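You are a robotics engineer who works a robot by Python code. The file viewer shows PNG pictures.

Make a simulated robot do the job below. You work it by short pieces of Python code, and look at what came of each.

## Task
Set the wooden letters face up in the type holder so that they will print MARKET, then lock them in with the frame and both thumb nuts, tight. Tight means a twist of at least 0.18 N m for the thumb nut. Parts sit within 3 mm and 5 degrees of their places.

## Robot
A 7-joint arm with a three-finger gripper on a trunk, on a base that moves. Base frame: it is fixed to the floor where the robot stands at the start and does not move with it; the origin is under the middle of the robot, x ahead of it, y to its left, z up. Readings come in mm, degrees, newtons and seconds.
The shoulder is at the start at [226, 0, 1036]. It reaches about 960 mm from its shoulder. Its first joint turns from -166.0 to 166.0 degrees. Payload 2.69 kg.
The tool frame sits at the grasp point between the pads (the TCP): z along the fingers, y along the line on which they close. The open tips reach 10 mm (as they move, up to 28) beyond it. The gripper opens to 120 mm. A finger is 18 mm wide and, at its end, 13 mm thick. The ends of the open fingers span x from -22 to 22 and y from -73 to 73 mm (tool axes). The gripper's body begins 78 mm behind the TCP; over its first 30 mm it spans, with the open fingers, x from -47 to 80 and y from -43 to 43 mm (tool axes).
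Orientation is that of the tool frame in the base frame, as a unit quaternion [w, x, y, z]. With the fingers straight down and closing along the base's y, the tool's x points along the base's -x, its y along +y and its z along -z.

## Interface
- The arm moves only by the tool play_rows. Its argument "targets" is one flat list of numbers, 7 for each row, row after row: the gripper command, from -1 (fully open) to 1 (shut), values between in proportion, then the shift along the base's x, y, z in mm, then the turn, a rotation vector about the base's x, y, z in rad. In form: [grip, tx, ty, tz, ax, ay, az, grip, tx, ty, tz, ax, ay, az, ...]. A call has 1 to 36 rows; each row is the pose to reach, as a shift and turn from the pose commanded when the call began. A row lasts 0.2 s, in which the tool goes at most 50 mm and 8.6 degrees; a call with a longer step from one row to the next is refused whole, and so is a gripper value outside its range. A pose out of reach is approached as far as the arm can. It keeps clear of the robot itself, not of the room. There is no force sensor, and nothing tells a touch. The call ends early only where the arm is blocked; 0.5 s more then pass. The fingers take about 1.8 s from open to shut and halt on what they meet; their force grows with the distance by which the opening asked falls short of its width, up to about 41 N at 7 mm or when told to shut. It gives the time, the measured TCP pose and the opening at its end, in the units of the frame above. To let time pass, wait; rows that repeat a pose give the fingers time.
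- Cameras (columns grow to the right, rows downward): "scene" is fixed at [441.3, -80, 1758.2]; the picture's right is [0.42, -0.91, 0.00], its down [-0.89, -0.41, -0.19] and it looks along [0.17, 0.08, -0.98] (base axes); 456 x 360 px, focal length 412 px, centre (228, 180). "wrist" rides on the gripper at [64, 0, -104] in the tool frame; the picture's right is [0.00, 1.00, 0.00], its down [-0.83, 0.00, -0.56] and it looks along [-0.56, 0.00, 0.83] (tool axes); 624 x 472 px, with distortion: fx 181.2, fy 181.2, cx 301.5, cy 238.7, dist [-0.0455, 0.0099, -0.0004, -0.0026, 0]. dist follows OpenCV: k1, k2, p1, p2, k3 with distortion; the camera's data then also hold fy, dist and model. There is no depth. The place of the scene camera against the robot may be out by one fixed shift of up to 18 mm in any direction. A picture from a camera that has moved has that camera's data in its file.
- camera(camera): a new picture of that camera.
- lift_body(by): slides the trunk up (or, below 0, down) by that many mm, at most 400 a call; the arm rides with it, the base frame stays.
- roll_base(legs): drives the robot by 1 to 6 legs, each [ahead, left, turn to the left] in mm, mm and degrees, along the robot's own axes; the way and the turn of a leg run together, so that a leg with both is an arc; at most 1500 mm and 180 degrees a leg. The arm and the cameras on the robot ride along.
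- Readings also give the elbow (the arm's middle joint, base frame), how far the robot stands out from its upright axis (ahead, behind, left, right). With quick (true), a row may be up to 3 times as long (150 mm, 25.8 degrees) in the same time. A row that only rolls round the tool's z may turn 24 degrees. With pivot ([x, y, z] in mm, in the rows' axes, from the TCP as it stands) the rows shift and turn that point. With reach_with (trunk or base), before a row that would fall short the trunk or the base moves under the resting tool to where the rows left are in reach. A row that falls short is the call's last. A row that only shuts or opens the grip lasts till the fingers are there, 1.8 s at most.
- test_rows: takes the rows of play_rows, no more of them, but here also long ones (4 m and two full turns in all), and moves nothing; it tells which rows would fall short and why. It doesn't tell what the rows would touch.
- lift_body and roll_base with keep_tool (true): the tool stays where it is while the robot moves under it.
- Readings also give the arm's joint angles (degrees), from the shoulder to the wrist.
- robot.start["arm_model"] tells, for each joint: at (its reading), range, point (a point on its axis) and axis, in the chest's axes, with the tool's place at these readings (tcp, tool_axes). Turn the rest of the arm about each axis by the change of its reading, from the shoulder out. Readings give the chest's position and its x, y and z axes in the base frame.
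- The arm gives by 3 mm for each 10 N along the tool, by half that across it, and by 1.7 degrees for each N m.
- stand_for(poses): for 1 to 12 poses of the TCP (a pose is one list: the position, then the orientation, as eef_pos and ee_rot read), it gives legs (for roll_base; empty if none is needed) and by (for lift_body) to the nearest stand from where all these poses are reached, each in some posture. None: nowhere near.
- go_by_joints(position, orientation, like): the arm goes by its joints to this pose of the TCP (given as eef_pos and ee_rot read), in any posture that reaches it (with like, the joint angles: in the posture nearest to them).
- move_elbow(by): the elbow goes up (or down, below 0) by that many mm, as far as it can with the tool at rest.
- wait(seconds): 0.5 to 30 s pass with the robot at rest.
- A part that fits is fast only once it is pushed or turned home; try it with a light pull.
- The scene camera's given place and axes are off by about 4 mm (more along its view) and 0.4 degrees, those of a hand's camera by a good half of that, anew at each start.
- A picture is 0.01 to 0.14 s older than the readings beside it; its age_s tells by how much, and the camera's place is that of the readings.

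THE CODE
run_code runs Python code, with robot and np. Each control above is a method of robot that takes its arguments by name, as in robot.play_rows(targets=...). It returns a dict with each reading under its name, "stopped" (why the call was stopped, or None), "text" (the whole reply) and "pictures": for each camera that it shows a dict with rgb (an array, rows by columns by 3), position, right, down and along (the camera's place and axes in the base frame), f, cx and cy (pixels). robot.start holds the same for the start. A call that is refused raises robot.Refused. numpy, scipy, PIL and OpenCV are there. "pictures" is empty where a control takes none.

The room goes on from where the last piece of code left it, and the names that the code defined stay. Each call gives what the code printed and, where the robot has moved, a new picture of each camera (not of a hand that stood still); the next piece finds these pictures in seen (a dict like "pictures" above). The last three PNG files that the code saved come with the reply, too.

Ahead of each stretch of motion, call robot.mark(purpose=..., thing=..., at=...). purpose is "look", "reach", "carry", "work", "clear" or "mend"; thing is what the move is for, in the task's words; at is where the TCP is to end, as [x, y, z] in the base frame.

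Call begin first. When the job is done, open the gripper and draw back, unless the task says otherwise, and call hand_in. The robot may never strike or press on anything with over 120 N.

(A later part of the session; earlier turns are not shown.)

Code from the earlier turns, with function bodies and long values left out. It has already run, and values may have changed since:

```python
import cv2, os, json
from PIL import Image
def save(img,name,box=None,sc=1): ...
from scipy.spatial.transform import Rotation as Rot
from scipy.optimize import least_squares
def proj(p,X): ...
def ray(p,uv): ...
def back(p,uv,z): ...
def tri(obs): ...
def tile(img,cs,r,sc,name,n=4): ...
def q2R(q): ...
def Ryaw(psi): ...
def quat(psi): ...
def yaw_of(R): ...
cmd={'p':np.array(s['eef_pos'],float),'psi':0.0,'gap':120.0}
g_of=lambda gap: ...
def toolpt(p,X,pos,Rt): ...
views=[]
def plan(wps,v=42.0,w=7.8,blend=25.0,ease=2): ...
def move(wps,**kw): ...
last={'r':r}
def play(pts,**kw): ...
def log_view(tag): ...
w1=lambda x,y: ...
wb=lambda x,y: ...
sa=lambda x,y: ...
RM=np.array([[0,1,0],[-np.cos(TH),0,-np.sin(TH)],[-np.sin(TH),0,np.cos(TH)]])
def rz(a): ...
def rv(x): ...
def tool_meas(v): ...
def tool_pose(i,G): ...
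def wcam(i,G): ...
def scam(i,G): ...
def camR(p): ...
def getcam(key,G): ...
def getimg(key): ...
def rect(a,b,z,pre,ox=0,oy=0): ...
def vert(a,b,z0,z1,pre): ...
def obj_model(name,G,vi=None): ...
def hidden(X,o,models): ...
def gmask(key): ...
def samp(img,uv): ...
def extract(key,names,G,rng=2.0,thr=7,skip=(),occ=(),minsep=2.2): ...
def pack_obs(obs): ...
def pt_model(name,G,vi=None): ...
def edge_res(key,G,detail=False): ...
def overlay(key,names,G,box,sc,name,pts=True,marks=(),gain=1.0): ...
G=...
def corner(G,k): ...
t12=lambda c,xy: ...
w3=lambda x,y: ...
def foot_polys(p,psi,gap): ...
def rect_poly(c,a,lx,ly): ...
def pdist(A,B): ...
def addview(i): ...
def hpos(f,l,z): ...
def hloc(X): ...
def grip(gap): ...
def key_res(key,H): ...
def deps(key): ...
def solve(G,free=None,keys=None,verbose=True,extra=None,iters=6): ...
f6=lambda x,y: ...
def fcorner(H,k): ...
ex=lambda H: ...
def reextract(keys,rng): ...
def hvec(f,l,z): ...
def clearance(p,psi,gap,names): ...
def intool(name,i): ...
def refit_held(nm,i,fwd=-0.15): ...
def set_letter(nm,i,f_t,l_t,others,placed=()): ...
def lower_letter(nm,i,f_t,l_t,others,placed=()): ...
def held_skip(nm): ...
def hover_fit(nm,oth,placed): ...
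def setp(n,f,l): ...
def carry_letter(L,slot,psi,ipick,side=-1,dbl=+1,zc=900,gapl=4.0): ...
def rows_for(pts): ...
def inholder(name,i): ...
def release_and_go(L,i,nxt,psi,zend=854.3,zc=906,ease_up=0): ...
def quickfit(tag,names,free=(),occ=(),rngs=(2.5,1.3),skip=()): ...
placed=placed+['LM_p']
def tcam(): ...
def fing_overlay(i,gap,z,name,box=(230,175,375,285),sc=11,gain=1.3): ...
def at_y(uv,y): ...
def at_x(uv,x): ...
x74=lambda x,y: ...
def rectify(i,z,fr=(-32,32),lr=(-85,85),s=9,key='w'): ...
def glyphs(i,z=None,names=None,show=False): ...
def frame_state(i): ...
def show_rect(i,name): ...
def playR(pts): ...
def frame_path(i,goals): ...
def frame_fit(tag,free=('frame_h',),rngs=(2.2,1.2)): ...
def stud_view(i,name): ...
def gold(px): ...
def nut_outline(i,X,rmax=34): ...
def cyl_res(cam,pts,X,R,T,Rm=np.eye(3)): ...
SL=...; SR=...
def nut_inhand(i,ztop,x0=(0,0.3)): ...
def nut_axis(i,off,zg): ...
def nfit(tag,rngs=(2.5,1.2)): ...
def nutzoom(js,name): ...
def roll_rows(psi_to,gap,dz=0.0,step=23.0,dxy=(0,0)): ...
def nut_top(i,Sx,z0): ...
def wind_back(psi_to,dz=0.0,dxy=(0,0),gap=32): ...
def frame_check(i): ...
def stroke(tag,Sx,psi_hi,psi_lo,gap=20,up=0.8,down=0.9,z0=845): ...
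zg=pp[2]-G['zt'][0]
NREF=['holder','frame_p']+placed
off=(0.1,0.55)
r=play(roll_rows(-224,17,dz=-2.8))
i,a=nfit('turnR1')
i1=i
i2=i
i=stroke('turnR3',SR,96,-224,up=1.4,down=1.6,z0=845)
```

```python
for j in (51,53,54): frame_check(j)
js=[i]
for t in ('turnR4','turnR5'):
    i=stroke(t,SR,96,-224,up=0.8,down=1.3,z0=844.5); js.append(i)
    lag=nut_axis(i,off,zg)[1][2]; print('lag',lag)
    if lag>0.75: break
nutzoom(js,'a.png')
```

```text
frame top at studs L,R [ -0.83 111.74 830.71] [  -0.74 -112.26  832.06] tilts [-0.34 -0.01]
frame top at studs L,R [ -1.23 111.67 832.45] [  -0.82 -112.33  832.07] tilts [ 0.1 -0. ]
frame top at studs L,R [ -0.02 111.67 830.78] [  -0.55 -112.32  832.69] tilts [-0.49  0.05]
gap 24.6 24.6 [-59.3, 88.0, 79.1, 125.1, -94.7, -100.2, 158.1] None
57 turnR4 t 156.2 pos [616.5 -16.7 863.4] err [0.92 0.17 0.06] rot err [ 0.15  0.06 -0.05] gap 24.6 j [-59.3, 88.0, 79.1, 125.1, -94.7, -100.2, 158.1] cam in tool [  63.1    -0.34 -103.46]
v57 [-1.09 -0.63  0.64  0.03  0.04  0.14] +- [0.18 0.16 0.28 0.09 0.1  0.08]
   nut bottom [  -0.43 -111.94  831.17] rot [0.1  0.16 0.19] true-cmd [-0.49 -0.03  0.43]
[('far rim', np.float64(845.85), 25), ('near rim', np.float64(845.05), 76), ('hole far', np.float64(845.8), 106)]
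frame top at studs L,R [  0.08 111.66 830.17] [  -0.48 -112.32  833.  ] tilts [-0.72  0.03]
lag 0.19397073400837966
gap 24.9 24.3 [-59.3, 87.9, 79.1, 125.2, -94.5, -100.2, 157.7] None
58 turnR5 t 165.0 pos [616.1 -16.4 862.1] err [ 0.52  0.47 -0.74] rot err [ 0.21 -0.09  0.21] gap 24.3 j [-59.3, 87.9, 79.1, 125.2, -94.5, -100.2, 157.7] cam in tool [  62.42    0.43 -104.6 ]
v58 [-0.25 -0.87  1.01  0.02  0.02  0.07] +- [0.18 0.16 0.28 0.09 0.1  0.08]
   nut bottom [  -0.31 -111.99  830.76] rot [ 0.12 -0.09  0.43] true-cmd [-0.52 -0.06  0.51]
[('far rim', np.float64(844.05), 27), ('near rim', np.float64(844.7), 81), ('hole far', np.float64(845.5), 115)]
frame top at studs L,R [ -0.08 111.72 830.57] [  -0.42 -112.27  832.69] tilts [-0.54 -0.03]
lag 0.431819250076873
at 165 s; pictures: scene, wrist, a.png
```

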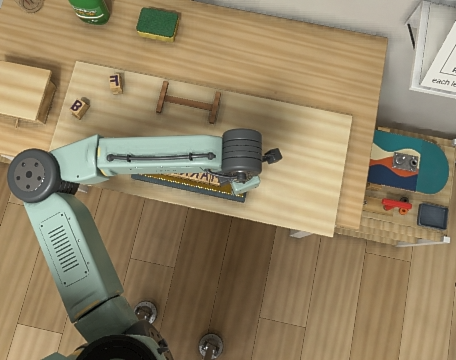

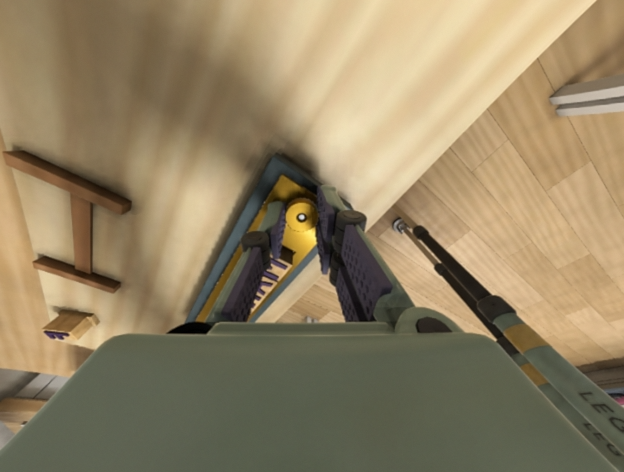

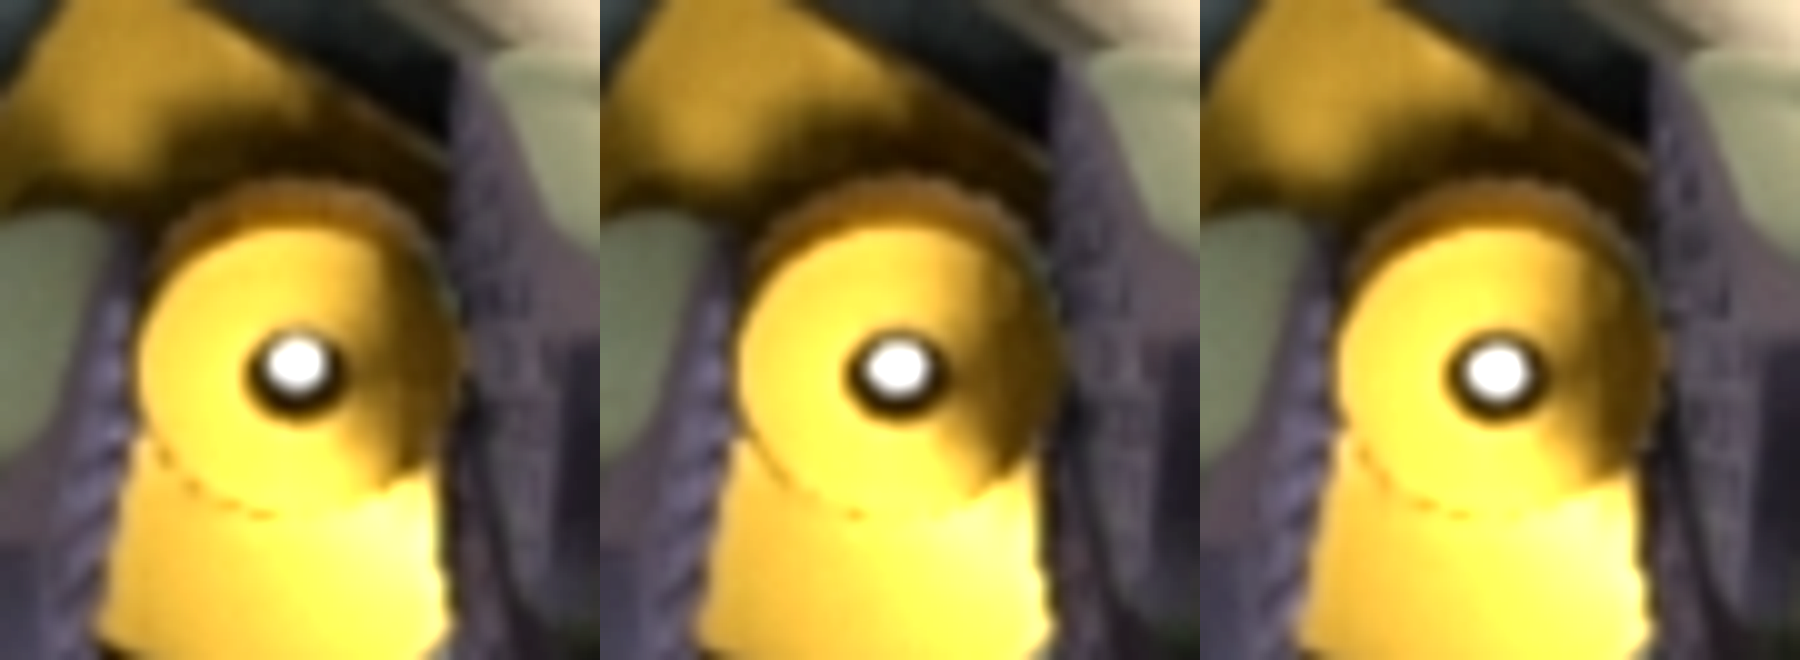

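```python
def step_turn(dpsi,gap,tag,Sx,dz=0.0,z0=844):
    r=play(roll_rows(cmd['psi']+dpsi,gap,dz=dz,step=18))
    i,a=nfit(tag); lag=nut_axis(i,off,zg)[1][2]; print('   psi',cmd['psi'],'lag %.2f'%lag,nut_top(i,Sx,z0),r['stopped']); return i,lag
grip(32); r=play(roll_rows(96,32,dz=0.6))
r=grip(16); i,a=nfit('regripR'); print(nut_top(i,SR,844)); js=[i]
for s_ in range(2):
    i,lag=step_turn(-60,16,'tightR',SR,dz=-0.2); js.append(i)
    if lag>0.75: break
nutzoom(js,'a.png')
```

```text
59 regripR t 170.3 pos [615.5 -17.4 863.7] err [-0.08 -0.53  0.26] rot err [ 0.15  0.17 -0.16] gap 25.1 j [-61.2, 108.7, 89.0, 124.9, -106.1, -80.5, -158.4] cam in tool [  63.28   -0.26 -103.19]
v59 [-0.26 -0.68  0.05 -0.02 -0.06  0.28] +- [0.11 0.15 0.24 0.09 0.09 0.06]
   nut bottom [  -0.53 -112.24  830.78] rot [0.18 0.1  0.26] true-cmd [-0.49 -0.71 -0.07]
[('far rim', np.float64(844.0), 8), ('near rim', np.float64(845.25), 21), ('hole far', np.float64(841.0), 35)]
60 tightR t 171.7 pos [615.5 -17.1 863.8] err [-0.08 -0.23  0.56] rot err [-0.22  0.29  0.47] gap 24.4 j [-61.1, 102.3, 86.3, 124.9, -102.5, -85.9, -100.1] cam in tool [  62.84   -0.17 -103.4 ]
v60 [-0.64 -0.31 -0.29 -0.04 -0.03  0.29] +- [0.11 0.24 0.29 0.06 0.08 0.05]
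   nut bottom [  -0.17 -111.51  830.61] rot [-0.3   0.22  0.82] true-cmd [-0.24 -0.23 -0.03]
   psi 36.0 lag 0.82 [('far rim', np.float64(844.2), 17), ('near rim', np.float64(843.65), 20), ('hole far', np.float64(841.0), 32)] None
at 172 s; pictures: scene, wrist, a.png
```

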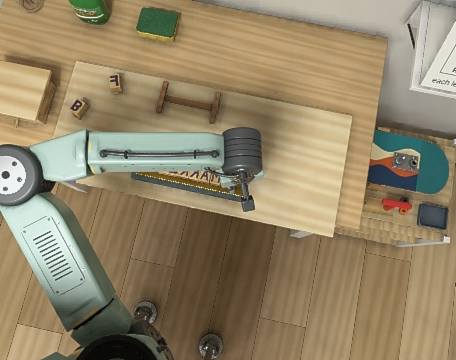

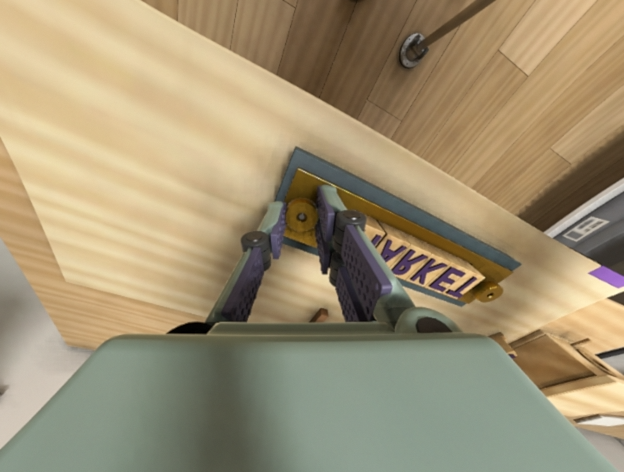

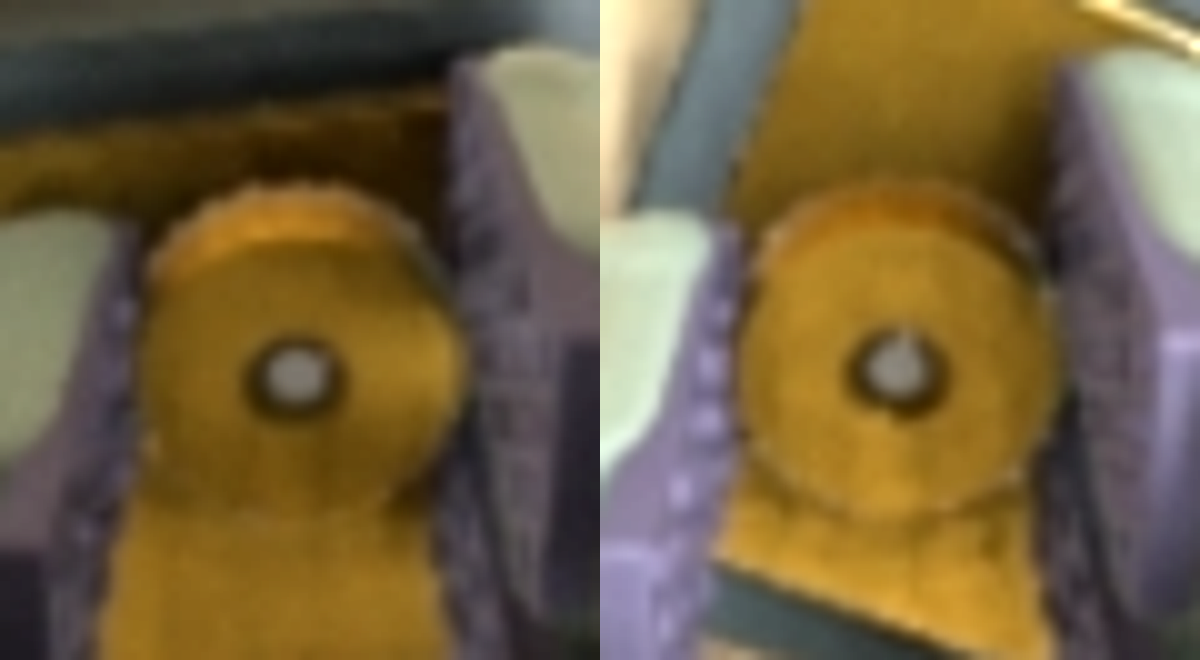

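```python
i60=i
i,lag=step_turn(-40,16,'tightR',SR,dz=0)
frame_check(i60); frame_check(i)
nutzoom([i60,i],'a.png')
overlay(('w',i),NREF,G,(270,100,620,330),4.6,'b.png',pts=False)
```

```text
61 tightR t 172.8 pos [614.6 -17.2 863.8] err [-0.98 -0.33  0.56] rot err [0.   0.11 0.22] gap 24.9 j [-60.9, 99.7, 84.7, 125.0, -101.1, -88.8, -60.7] cam in tool [  63.63   -0.19 -103.67]
v61 [-0.36 -0.03 -0.2  -0.13 -0.17  0.49] +- [0.09 0.07 0.16 0.04 0.07 0.04]
   nut bottom [  -0.76 -111.18  830.78] rot [-0.11  0.06  0.87] true-cmd [-1.31 -0.07  0.14]
   psi -4.0 lag 0.87 [('far rim', np.float64(844.1), 19), ('near rim', np.float64(841.7), 19), ('hole far', np.float64(842.45), 35)] None
frame top at studs L,R [ -0.63 111.67 832.02] [  -0.73 -112.33  832.15] tilts [-0.03 -0.01]
frame top at studs L,R [ -0.61 111.74 832.14] [  -0.66 -112.26  831.76] tilts [ 0.1  -0.25]
at 173 s; pictures: scene, wrist, a.png, b.png
```

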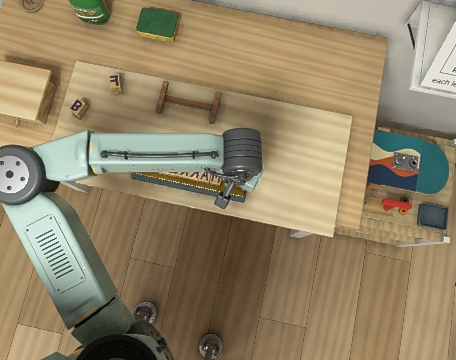

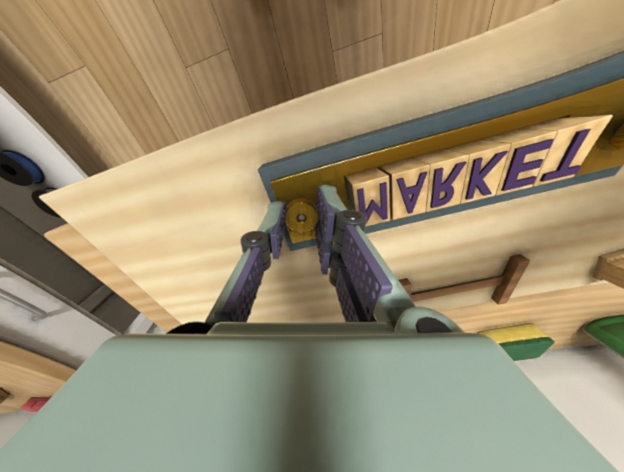

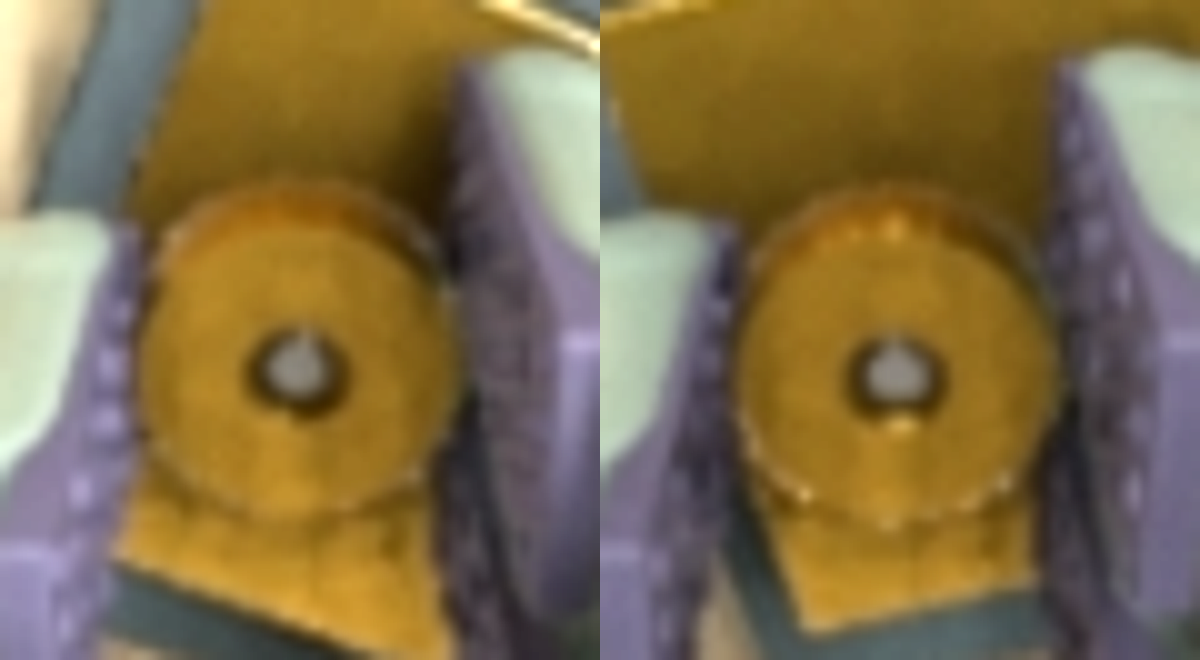

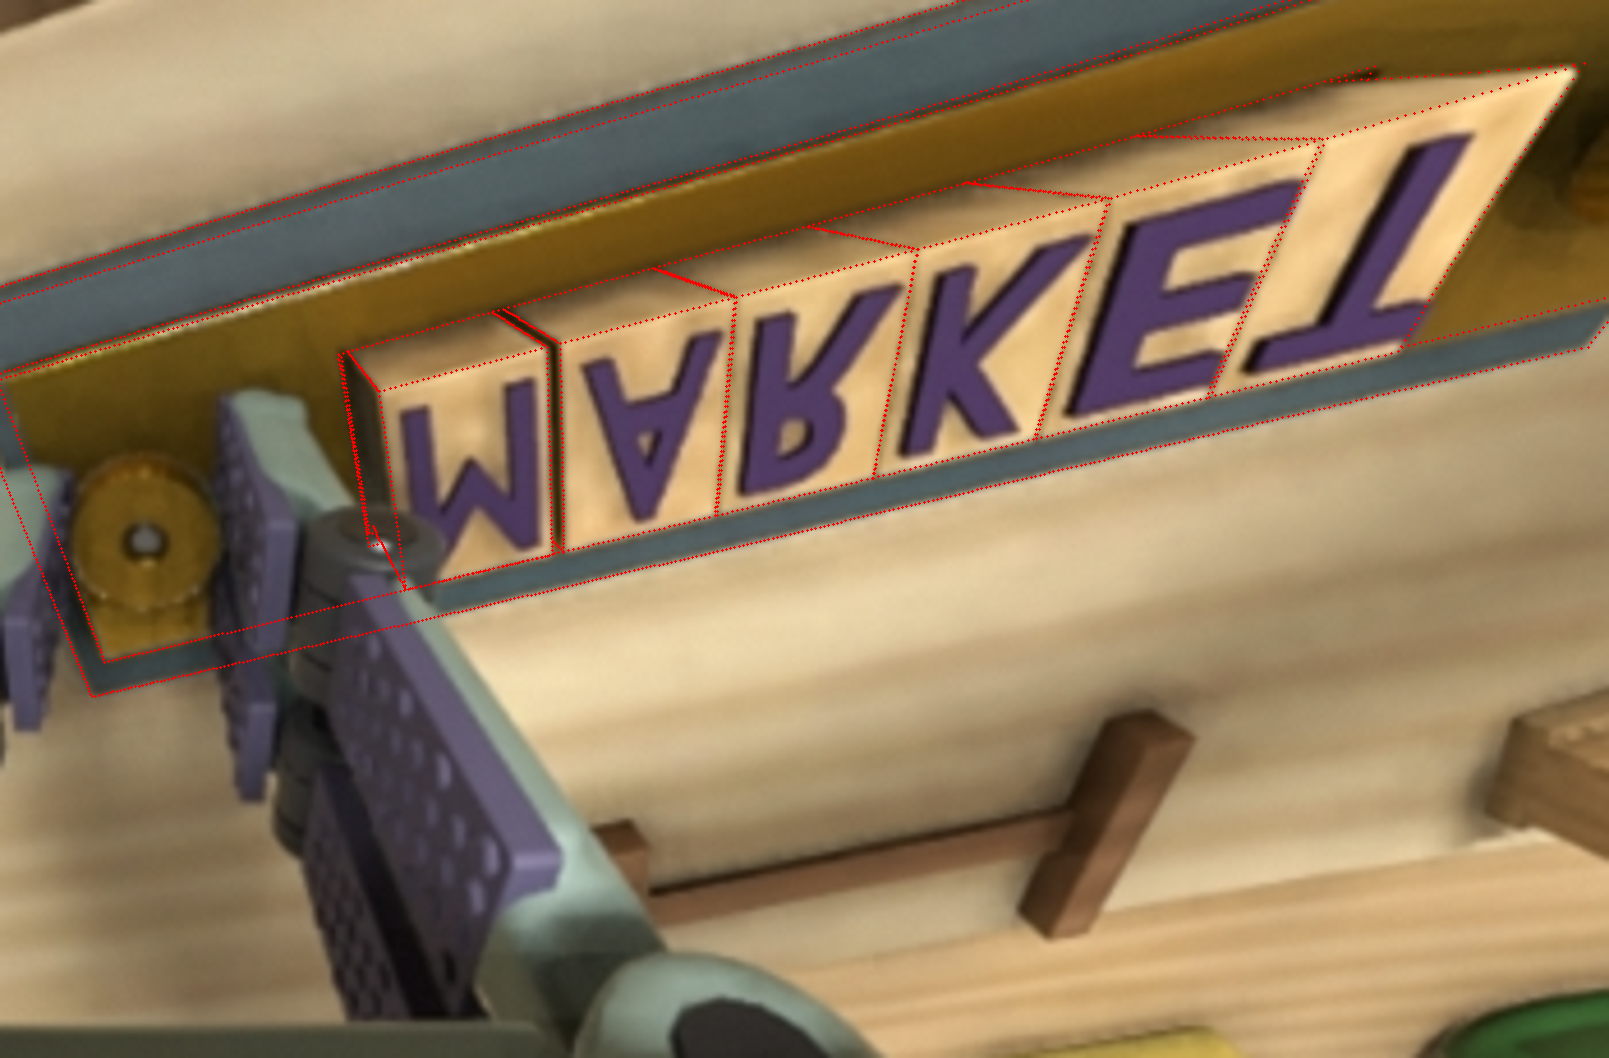

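```python
AM=robot.start['arm_model']
def fk_R(j):
    R=np.eye(3)
    for a,q,q0 in zip(AM['axis'],j,AM['at']): R=R@Rot.from_rotvec(np.radians(q-q0)*np.array(a)/np.linalg.norm(a)).as_matrix()
    return R@np.array(AM['tool_axes']).T
def lags(i):
    v=views[i]; Rc=Ryaw(float(v['cmd']['psi'])).as_matrix(); z=lambda R:np.degrees(Rot.from_matrix(R@Rc.T).as_rotvec())[2]
    return np.array([z(q2R(v['q']).as_matrix()),z(camR(v['w']).T@RM),z(fk_R(v['j'])),z(tool_pose(i,G)[1])])
for j in list(range(42,len(views))): print(j,views[j]['tag'],float(views[j]['cmd']['psi']),float(views[j]['cmd']['gap']),lags(j))
ims=[]
for j in (40,50,len(views)-1):
    overlay(('s',j),['holder'],G,(125,160,255,210),12,'t.png',pts=False); ims.append(np.array(Image.open('t.png')))
os.remove('t.png'); Image.fromarray(np.concatenate(ims,0)).save('a.png')
print(last['r']['text'])
```

```text
42 hoverNut1 129.0 17.0 [-0.18 -0.01 -0.22 -0.05]
43 overStudL 129.0 17.0 [-0.18  0.1  -0.32 -0.08]
44 onStudL 129.0 17.0 [-0.18 -0.01 -0.25 -0.06]
45 onStudL2 129.0 17.0 [-0.18  0.05 -0.1  -0.02]
46 turn1 -191.0 17.0 [0.33 0.53 0.22 0.6 ]
47 back1 129.0 32.0 [0.18 0.46 0.12 0.31]
48 turn2 -191.0 20.0 [-0.02  0.24  0.03  0.2 ]
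49 turn3 -191.0 20.0 [-0.14  0.17 -0.01  0.04]
50 atNut2 96.0 42.0 [-0.09  0.23 -0.12  0.19]
51 hoverNut2 96.0 17.0 [-0.09  0.13 -0.14  0.27]
52 onStudR 96.0 17.0 [-0.09  0.11 -0.06  0.22]
53 onStudR2 96.0 17.0 [-0.09  0.12 -0.24  0.19]
54 turnR1 -224.0 17.0 [0.31 0.56 0.31 0.56]
55 turnR2 -224.0 20.0 [-0.2   0.08 -0.06  0.14]
56 turnR3 -224.0 20.0 [-0.16  0.09 -0.11  0.09]
57 turnR4 -224.0 20.0 [-0.05  0.12 -0.12  0.19]
58 turnR5 -224.0 20.0 [0.21 0.47 0.21 0.43]
59 regripR 96.0 16.0 [-0.16  0.07 -0.07  0.26]
60 tightR 36.0 16.0 [0.47 0.57 0.35 0.82]
61 tightR -4.0 16.0 [0.22 0.5  0.28 0.87]
t: 172.8
eef_pos: [614.6, -17.2, 863.8]
ee_rot: [-0.001, 0.033, 0.999, 0.0]
finger_gap: 24.9
joint angles: [-60.9, 99.7, 84.7, 125.0, -101.1, -88.8, -60.7]
elbow: [429.4, 294.5, 1098.8]
joints allow a turn about the tool's z of: [230.0, -120.0]
trunk travel left (down, up): [-613.0, 0.0]
robot x, y, heading: [0.1, 0.8, 0.1]
stands out: [664.0, 306.0, 359.0, 306.0]
chest position: [126.1, 0.6, 1035.9]
chest axes: [[1.0, 0.0001, 0.0001], [-0.0001, 1.0, -0.0002], [-0.0001, 0.0002, 1.0]]
at 173 s; pictures: a.png
```

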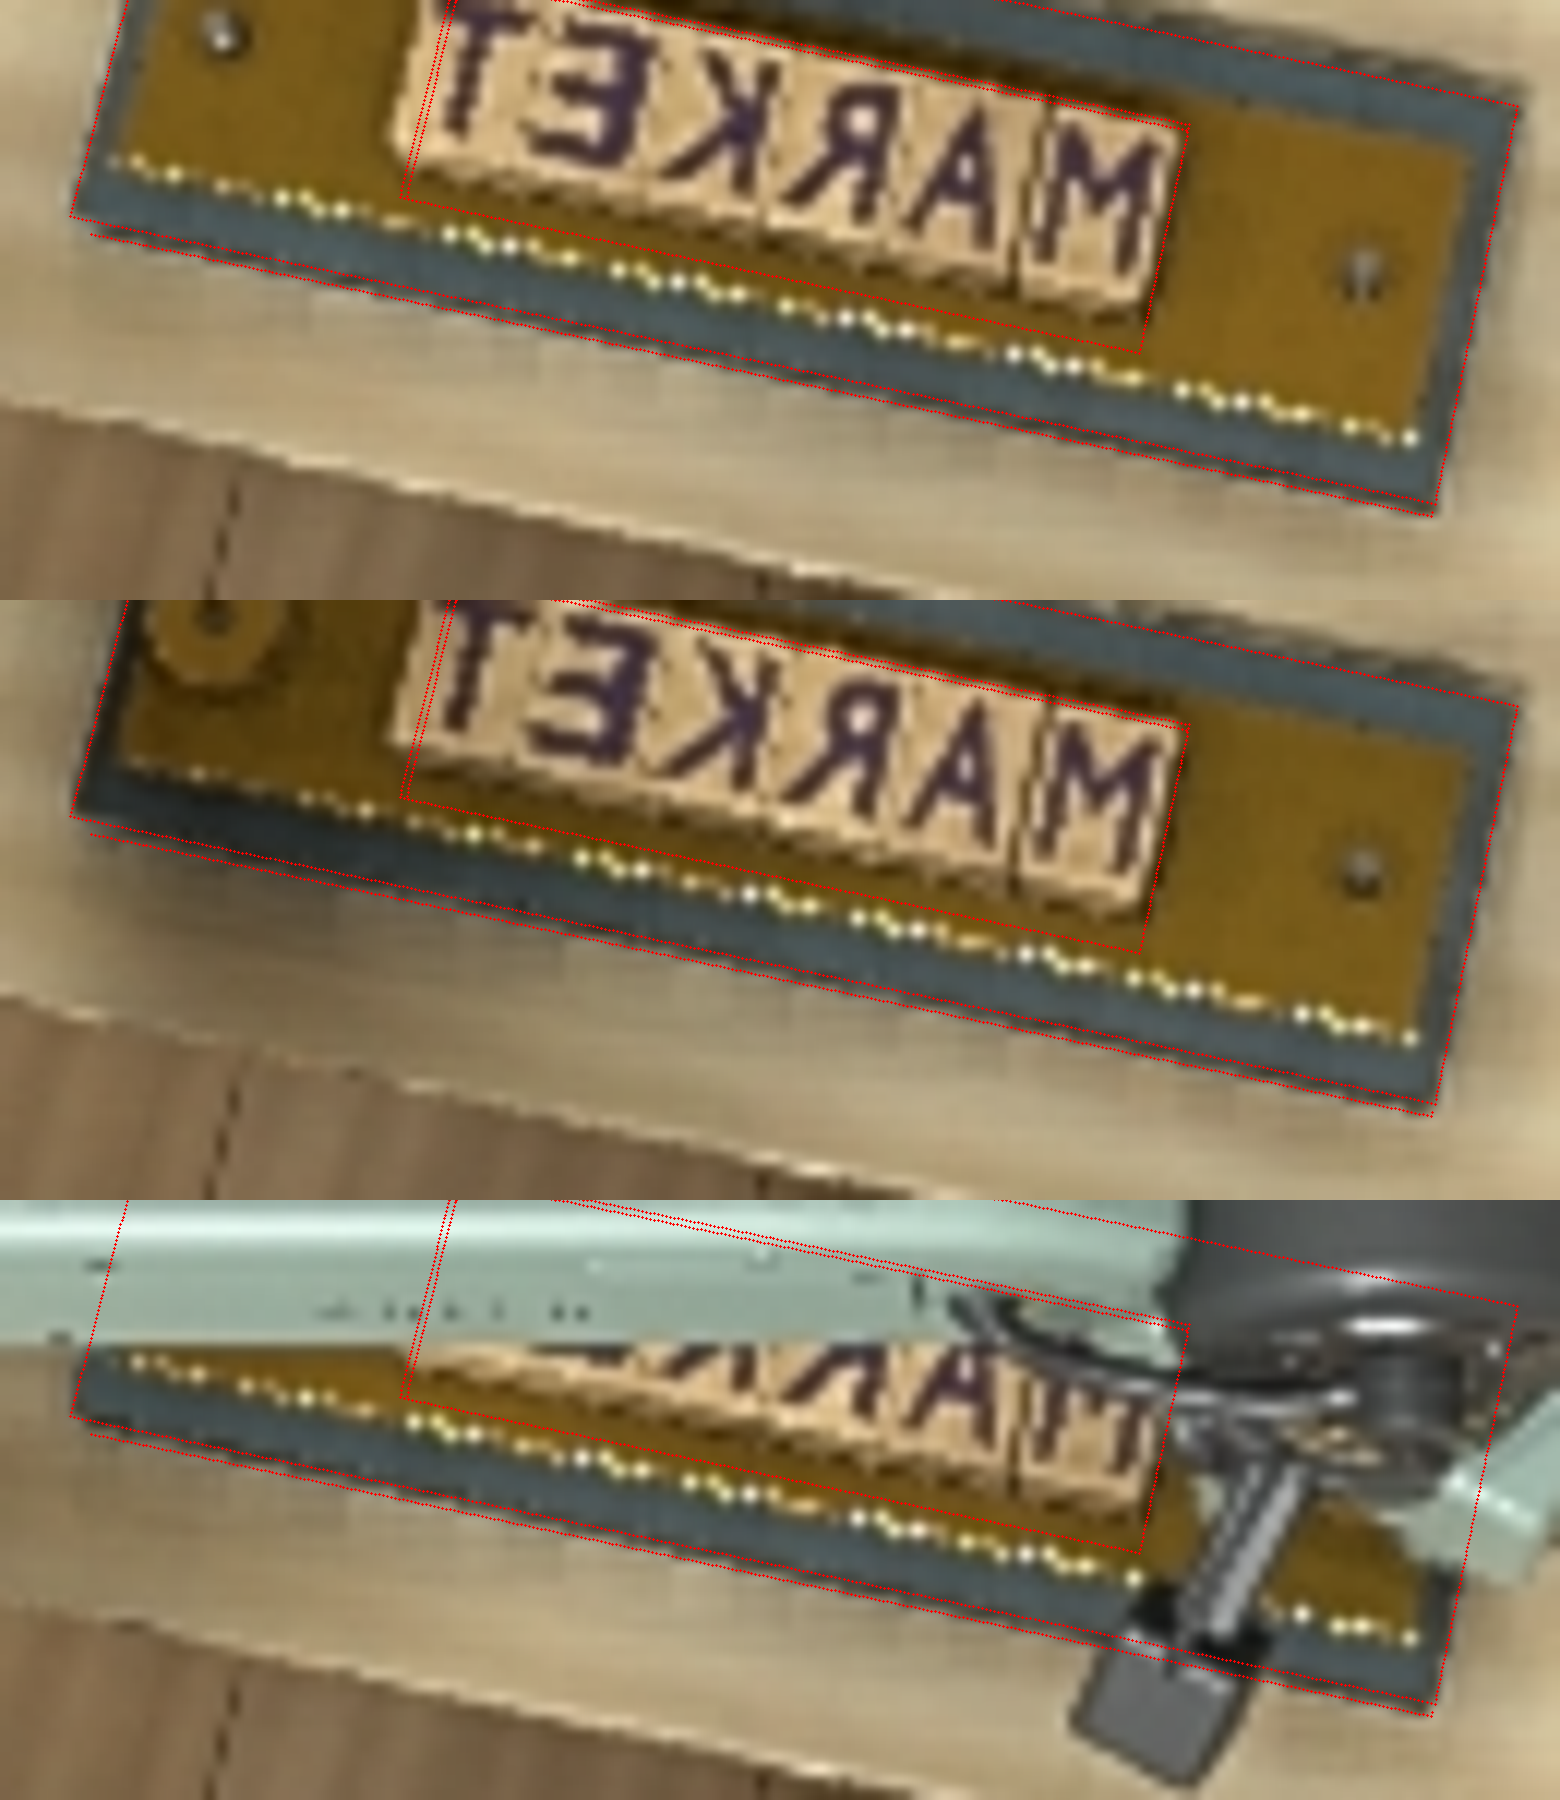

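```python
js=[i]
for s_ in range(2):
    i,lag=step_turn(-70,16,'tightR',SR,dz=-0.2); js.append(i); L=lags(i); print(L)
    if np.mean(L[:3])>0.75: break
nutzoom(js,'a.png')
```

```text
62 tightR t 174.3 pos [614.6 -17.2 863.3] err [-0.98 -0.33  0.26] rot err [0.  0.  0.1] gap 24.5 j [-60.3, 94.3, 82.1, 125.2, -98.1, -93.9, 8.4] cam in tool [  62.84    0.44 -103.1 ]
v62 [-1.    0.28  0.15 -0.03  0.    0.18] +- [0.11 0.07 0.22 0.09 0.1  0.07]
   nut bottom [  -0.56 -111.68  830.42] rot [-0.05  0.02  0.41] true-cmd [-1.63 -0.18 -0.03]
   psi -74.0 lag 0.41 [('far rim', np.float64(843.55), 62), ('near rim', np.float64(843.2), 17), ('hole far', np.float64(841.0), 20)] None
[0.1  0.32 0.13 0.41]
63 tightR t 175.6 pos [614.8 -18.1 862.9] err [-0.78 -1.23  0.06] rot err [ 0.25 -0.04  0.22] gap 24.5 j [-59.7, 91.6, 80.2, 125.2, -96.8, -97.4, 77.8] cam in tool [  64.01   -0.8  -104.5 ]
v63 [-0.1   0.85  0.14 -0.05 -0.01  0.33] +- [0.1  0.07 0.18 0.08 0.08 0.04]
   nut bottom [  -0.11 -111.88  830.69] rot [ 0.19 -0.07  0.73] true-cmd [-1.03  0.09  0.44]
   psi -144.0 lag 0.73 [('far rim', np.float64(843.4), 29), ('near rim', np.float64(844.15), 114), ('hole far', np.float64(841.0), 135)] None
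[0.22 0.53 0.16 0.73]
at 176 s; pictures: scene, wrist, a.png
```

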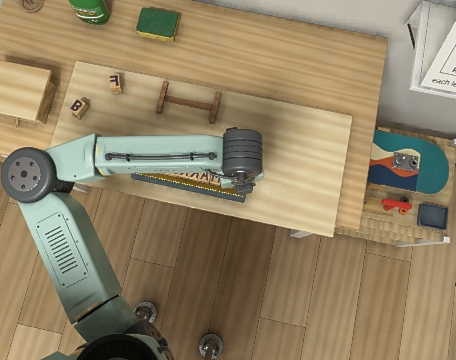

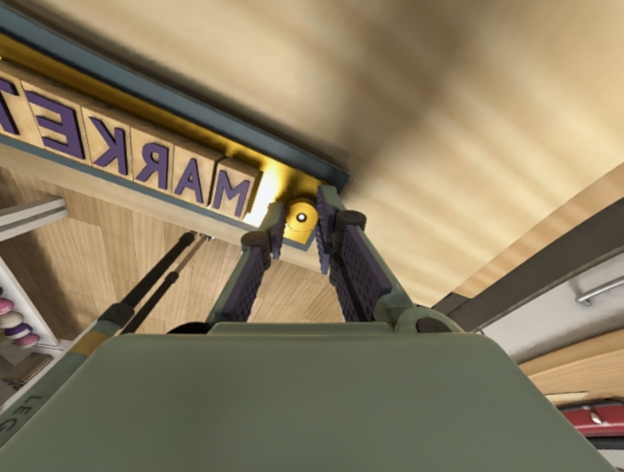

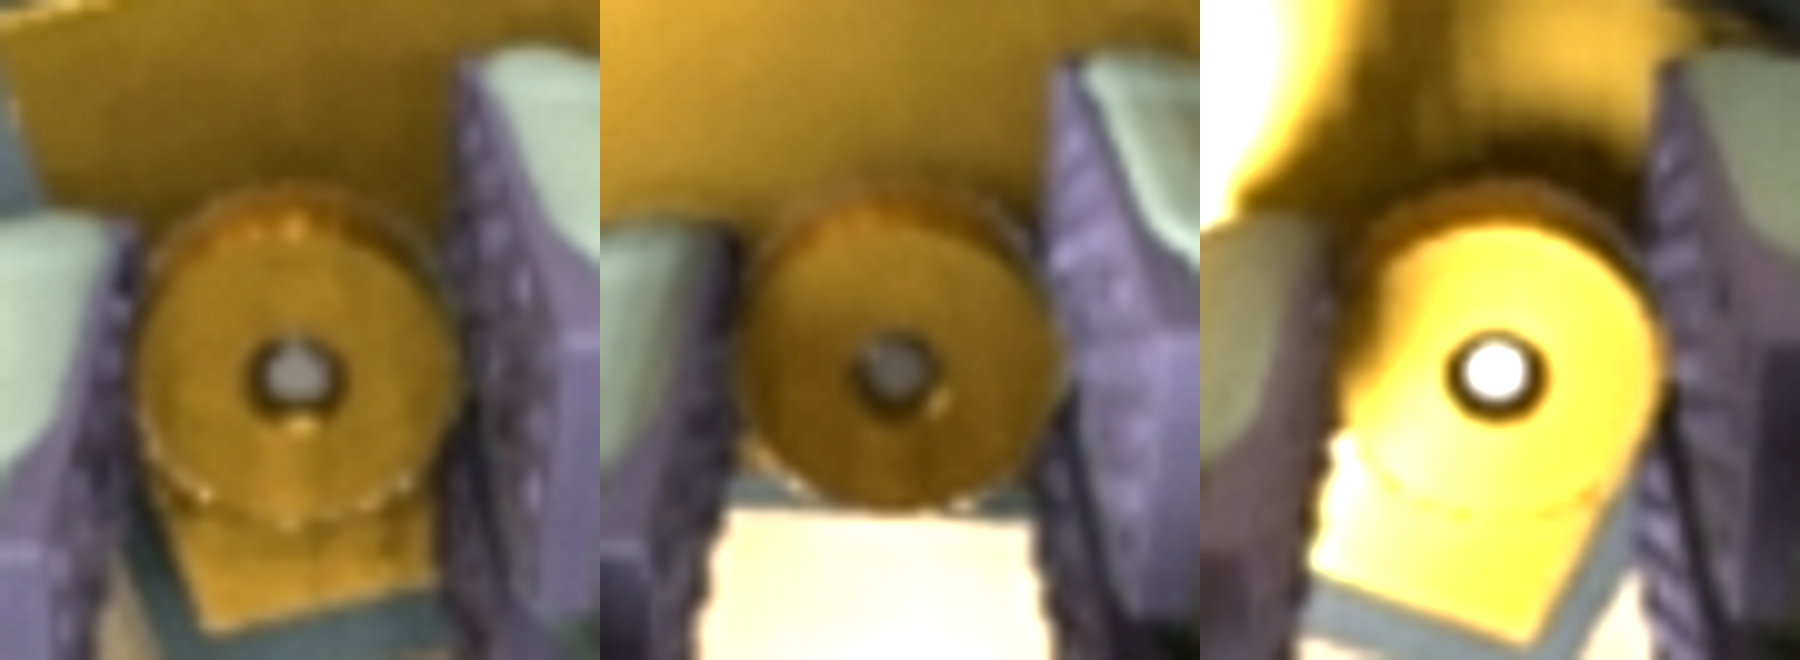

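```python
i,lag=step_turn(-80,16,'tightR',SR,dz=-0.1); print(lags(i))
def hole_fit(j,c0=(301.8,217.3)):
    "stud tip against the nut's hole, both as blurred ellipses"
    img=views[j]['w']['rgb'].astype(float); x0,y0=int(c0[0])-8,int(c0[1])-8; P=img[y0:y0+17,x0:x0+17]; Y,X=np.mgrid[y0:y0+17,x0:x0+17]+.5
    from scipy.special import erf
    def model(p,full=False):
        hx,hy,hr,sx,sy,sr,b=p; m=lambda cx,cy,r:0.5*(1+erf((r-np.hypot(X-cx,(Y-cy)/0.9))/b))
        H=m(hx,hy,hr); S_=m(sx,sy,sr)*H; xx=(X-hx)/8; yy=(Y-hy)/8
        A=np.stack([(1-H),(1-H)*xx,(1-H)*yy,(1-H)*xx*xx,H-S_,S_],-1).reshape(-1,6); w=(np.hypot(X-hx,Y-hy)<7.5).ravel()[:,None]*1.0 if full else (np.hypot(X-c0[0],Y-c0[1])<7.5).ravel()[:,None]*1.0
        co=np.linalg.lstsq(A*w,P.reshape(-1,3)*w,rcond=None)[0]; return ((A@co-P.reshape(-1,3))*w).ravel()
    s_=least_squares(model,[*c0,5.2,c0[0],c0[1]-.8,2.9,1.0]); return s_.x,np.std(s_.fun)
for j in (46,48,49,54,55,56,57,58,59,60,61,62,63,i):
    x,e=hole_fit(j); print(j,views[j]['tag'],x,'tip-hole %.2f %.2f'%(x[3]-x[0],x[4]-x[1]),round(e,1))
nutzoom([57,58,i],'a.png')
```

```text
64 tightR t 177.1 pos [616.3 -17.5 863.3] err [ 0.72 -0.63  0.56] rot err [-0.09 -0.21  0.57] gap 24.8 j [-59.3, 87.8, 79.0, 125.2, -94.4, -100.2, 157.3] cam in tool [  63.82    0.38 -104.06]
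v64 [-0.27 -0.16  0.39  0.01  0.02  0.04] +- [0.19 0.16 0.29 0.09 0.1  0.08]
   nut bottom [   0.21 -112.98  831.14] rot [-0.04 -0.2   0.82] true-cmd [-0.04 -0.94  1.  ]
   psi -224.0 lag 0.82 [('far rim', np.float64(845.5), 25), ('near rim', np.float64(844.6), 80), ('hole far', np.float64(841.0), 125)] None
[0.57 0.92 0.63 0.82]
46 turn1 [301.6  218.29   5.11 301.66 215.81   2.92   0.84] tip-hole 0.06 -2.48 6.9
48 turn2 [301.74 219.73   5.23 301.78 217.37   2.94   0.98] tip-hole 0.04 -2.36 6.1
49 turn3 [301.68 218.67   5.16 301.7  216.95   3.05   0.87] tip-hole 0.02 -1.72 7.6
54 turnR1 [301.94 216.72   5.23 301.67 214.5    2.87   1.17] tip-hole -0.28 -2.23 6.7
55 turnR2 [301.79 217.71   5.18 301.79 215.83   2.8    1.17] tip-hole -0.00 -1.88 5.8
56 turnR3 [301.78 217.61   5.18 301.69 216.24   2.86   1.19] tip-hole -0.09 -1.37 5.9
57 turnR4 [301.84 217.63   5.18 301.81 216.7    2.9    1.2 ] tip-hole -0.03 -0.93 5.9
58 turnR5 [301.82 217.77   5.16 301.76 217.14   2.91   1.22] tip-hole -0.06 -0.63 5.5
59 regripR [301.51 218.31   5.01 301.78 217.48   2.84   1.07] tip-hole 0.27 -0.83 2.4
60 tightR [301.87 217.42   4.93 301.82 216.68   3.02   1.38] tip-hole -0.05 -0.74 4.8
61 tightR [301.61 217.55   2.9  301.73 217.39   4.89   1.86] tip-hole 0.12 -0.16 6.0
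62 tightR [301.32 217.52   4.47 301.36 216.62   3.14   1.33] tip-hole 0.04 -0.90 4.1
63 tightR [301.7  217.77   5.18 301.59 217.06   2.88   1.07] tip-hole -0.11 -0.71 6.9
64 tightR [301.71 218.8    5.19 301.58 218.11   2.85   1.04] tip-hole -0.13 -0.69 5.5
at 177 s; pictures: scene, wrist, a.png
```

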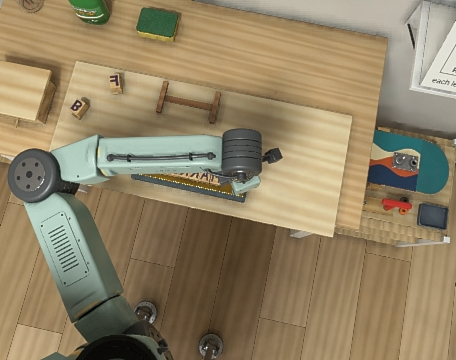

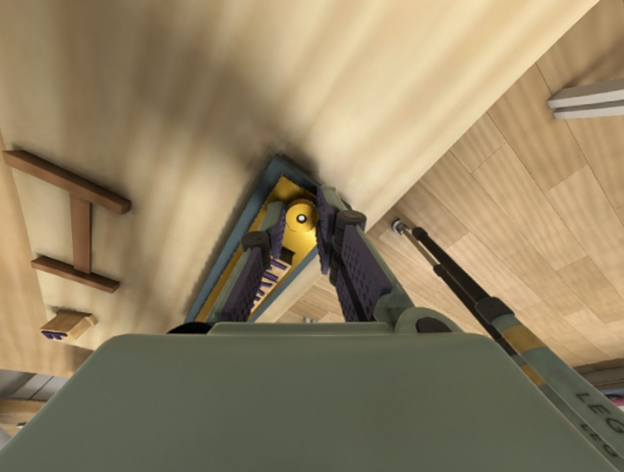

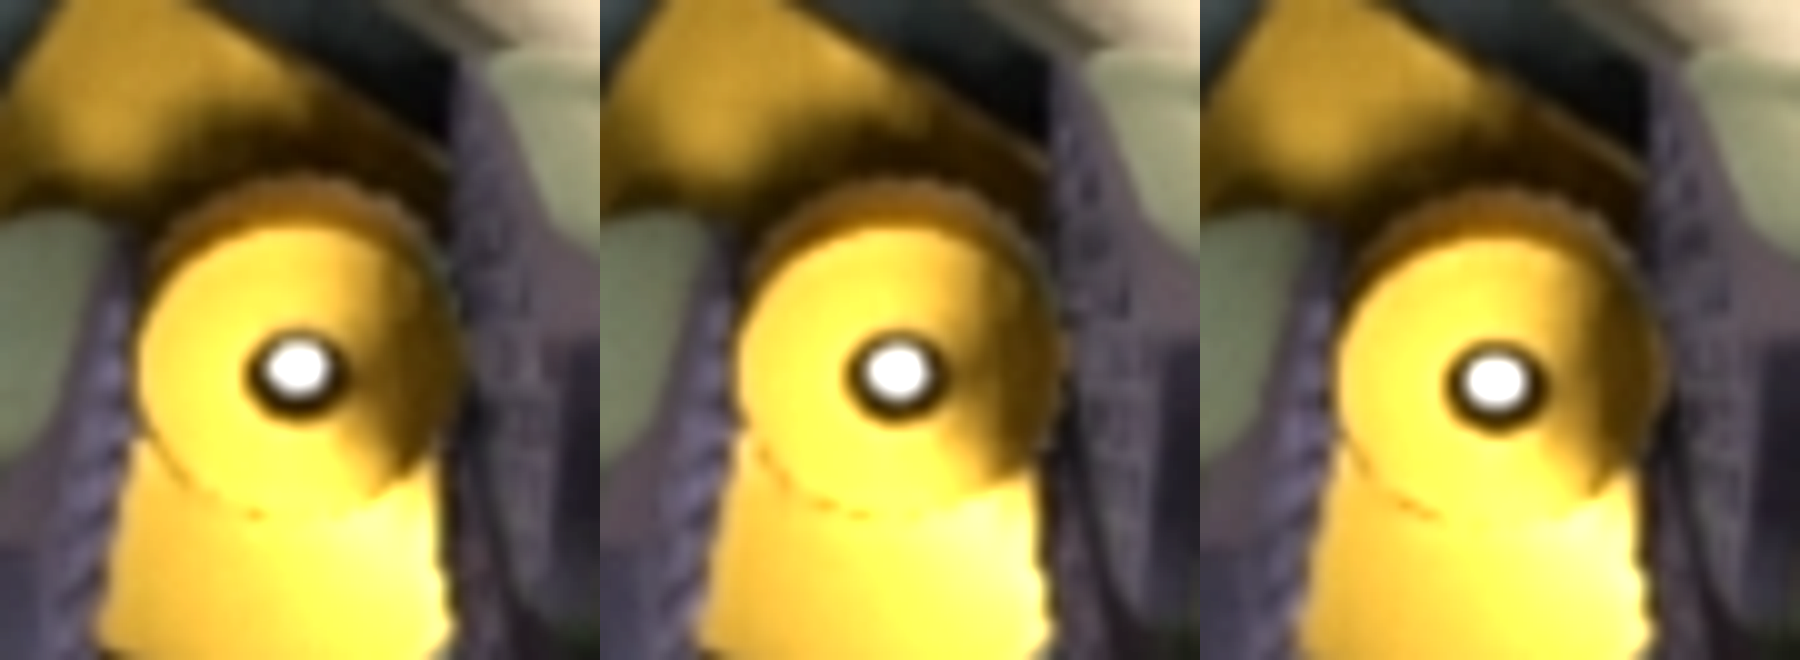

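```python
p=cmd['p'].copy(); pL=np.array(views[49]['cmd']['p'],float); print(pL)
robot.mark(purpose='clear',thing='second thumb nut',at=[round(p[0],1),round(p[1],1),892])
grip(32)
r=play(roll_rows(20,32,dz=0.5))
robot.mark(purpose='reach',thing='first thumb nut',at=[round(SL[0],1),round(SL[1],1),864.5])
r=move([((p[0],p[1],893),32,33),((pL[0]-.4,pL[1]-.3,893),124,37),((pL[0]-.4,pL[1]-.3,864.3),129,37)],v=30,w=8.2,blend=10,ease=2)
print(r['joint angles'],r['stopped'])
NREF=['holder','frame_p','LF','LB']+placed; off=(-0.4,0.45); zg=31.45
i,a=nfit('atNutL'); print(nut_top(i,SL,845.5),hole_fit(i)); frame_check(i)
nutzoom([47,i],'a.png')
```

```text
[566.57 201.58 863.07]
[-93.9, 107.6, 88.8, 124.0, -105.3, -81.5, -158.1] None
65 atNutL t 184.0 pos [566.  200.3 865.4] err [-0.17 -0.98  1.1 ] rot err [0.2  0.16 0.07] gap 36.4 j [-93.9, 107.6, 88.8, 124.0, -105.3, -81.5, -158.1] cam in tool [  63.52   -1.39 -104.08]
v65 [-0.45  0.18 -0.29 -0.04 -0.06 -0.18] +- [0.06 0.1  0.18 0.05 0.06 0.02]
   nut bottom [  0.25 112.21 833.72] rot [ 0.16  0.17 -0.  ] true-cmd [-0.38 -0.14  0.87]
[('far rim', np.float64(845.4), 45), ('near rim', np.float64(844.8), 29), ('hole far', np.float64(845.15), 33)] (array([301.72, 217.39,   4.92, 301.71, 216.15,   2.61,   1.35]), np.float64(3.4138627479314447))
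frame top at studs L,R [ -0.92 111.75 832.66] [  -0.65 -112.25  832.17] tilts [ 0.13 -0.04]
at 184 s; pictures: scene, wrist, a.png
```

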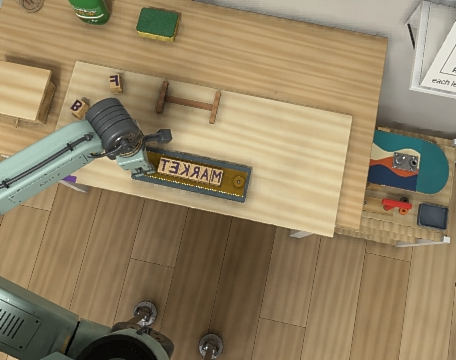

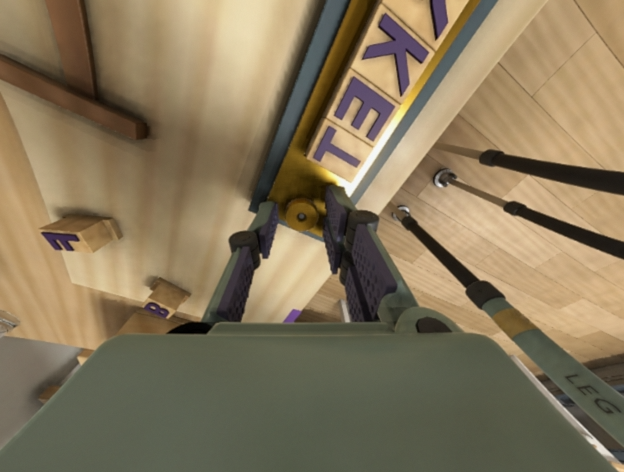

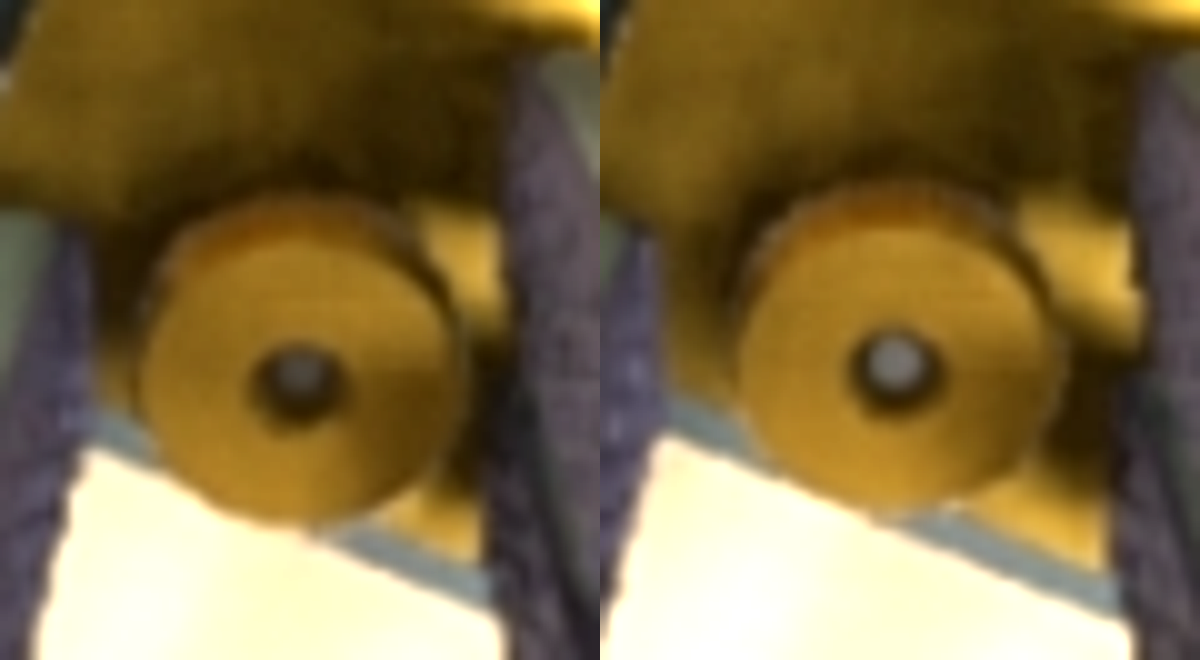

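```python
robot.mark(purpose='work',thing='first thumb nut',at=[round(SL[0],1),round(SL[1],1),863.5])
r=grip(16); g0=r['finger_gap']
r=play(roll_rows(-191,16,dz=-0.9,step=20)); print(g0,r['finger_gap'],r['stopped'])
i,a=nfit('turnL4'); print(lags(i),nut_top(i,SL,844)); frame_check(i)
for j in (49,i):
    x,e=hole_fit(j); print(j,x,'tip-hole %.2f %.2f'%(x[3]-x[0],x[4]-x[1]),round(e,1))
nutzoom([49,i],'a.png')
```

```text
24.8 24.3 None
66 turnL4 t 189.0 pos [566.7 200.7 863.8] err [ 0.53 -0.58  0.4 ] rot err [ 0.25  0.21 -0.36] gap 24.3 j [-92.2, 90.5, 80.4, 124.1, -95.7, -97.9, 159.0] cam in tool [  63.69   -1.44 -105.58]
v66 [-0.49  0.15 -0.58 -0.01  0.07  0.11] +- [0.05 0.09 0.07 0.02 0.05 0.01]
   nut bottom [  0.78 112.15 832.52] rot [ 0.24  0.19 -0.06] true-cmd [0.12 0.17 0.57]
[-0.36 -0.05 -0.31 -0.06] [('far rim', np.float64(846.95), 15), ('near rim', np.float64(842.05), 167), ('hole far', np.float64(843.9), 134)]
frame top at studs L,R [ -0.43 112.48 831.05] [  -1.6  -111.52  830.73] tilts [ 0.08 -0.5 ]
49 [301.68 218.67   5.16 301.7  216.95   3.05   0.87] tip-hole 0.02 -1.72 7.6
66 [301.61 218.16   5.13 301.61 217.07   2.88   1.03] tip-hole 0.01 -1.08 5.2
at 189 s; pictures: scene, wrist, a.png
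```

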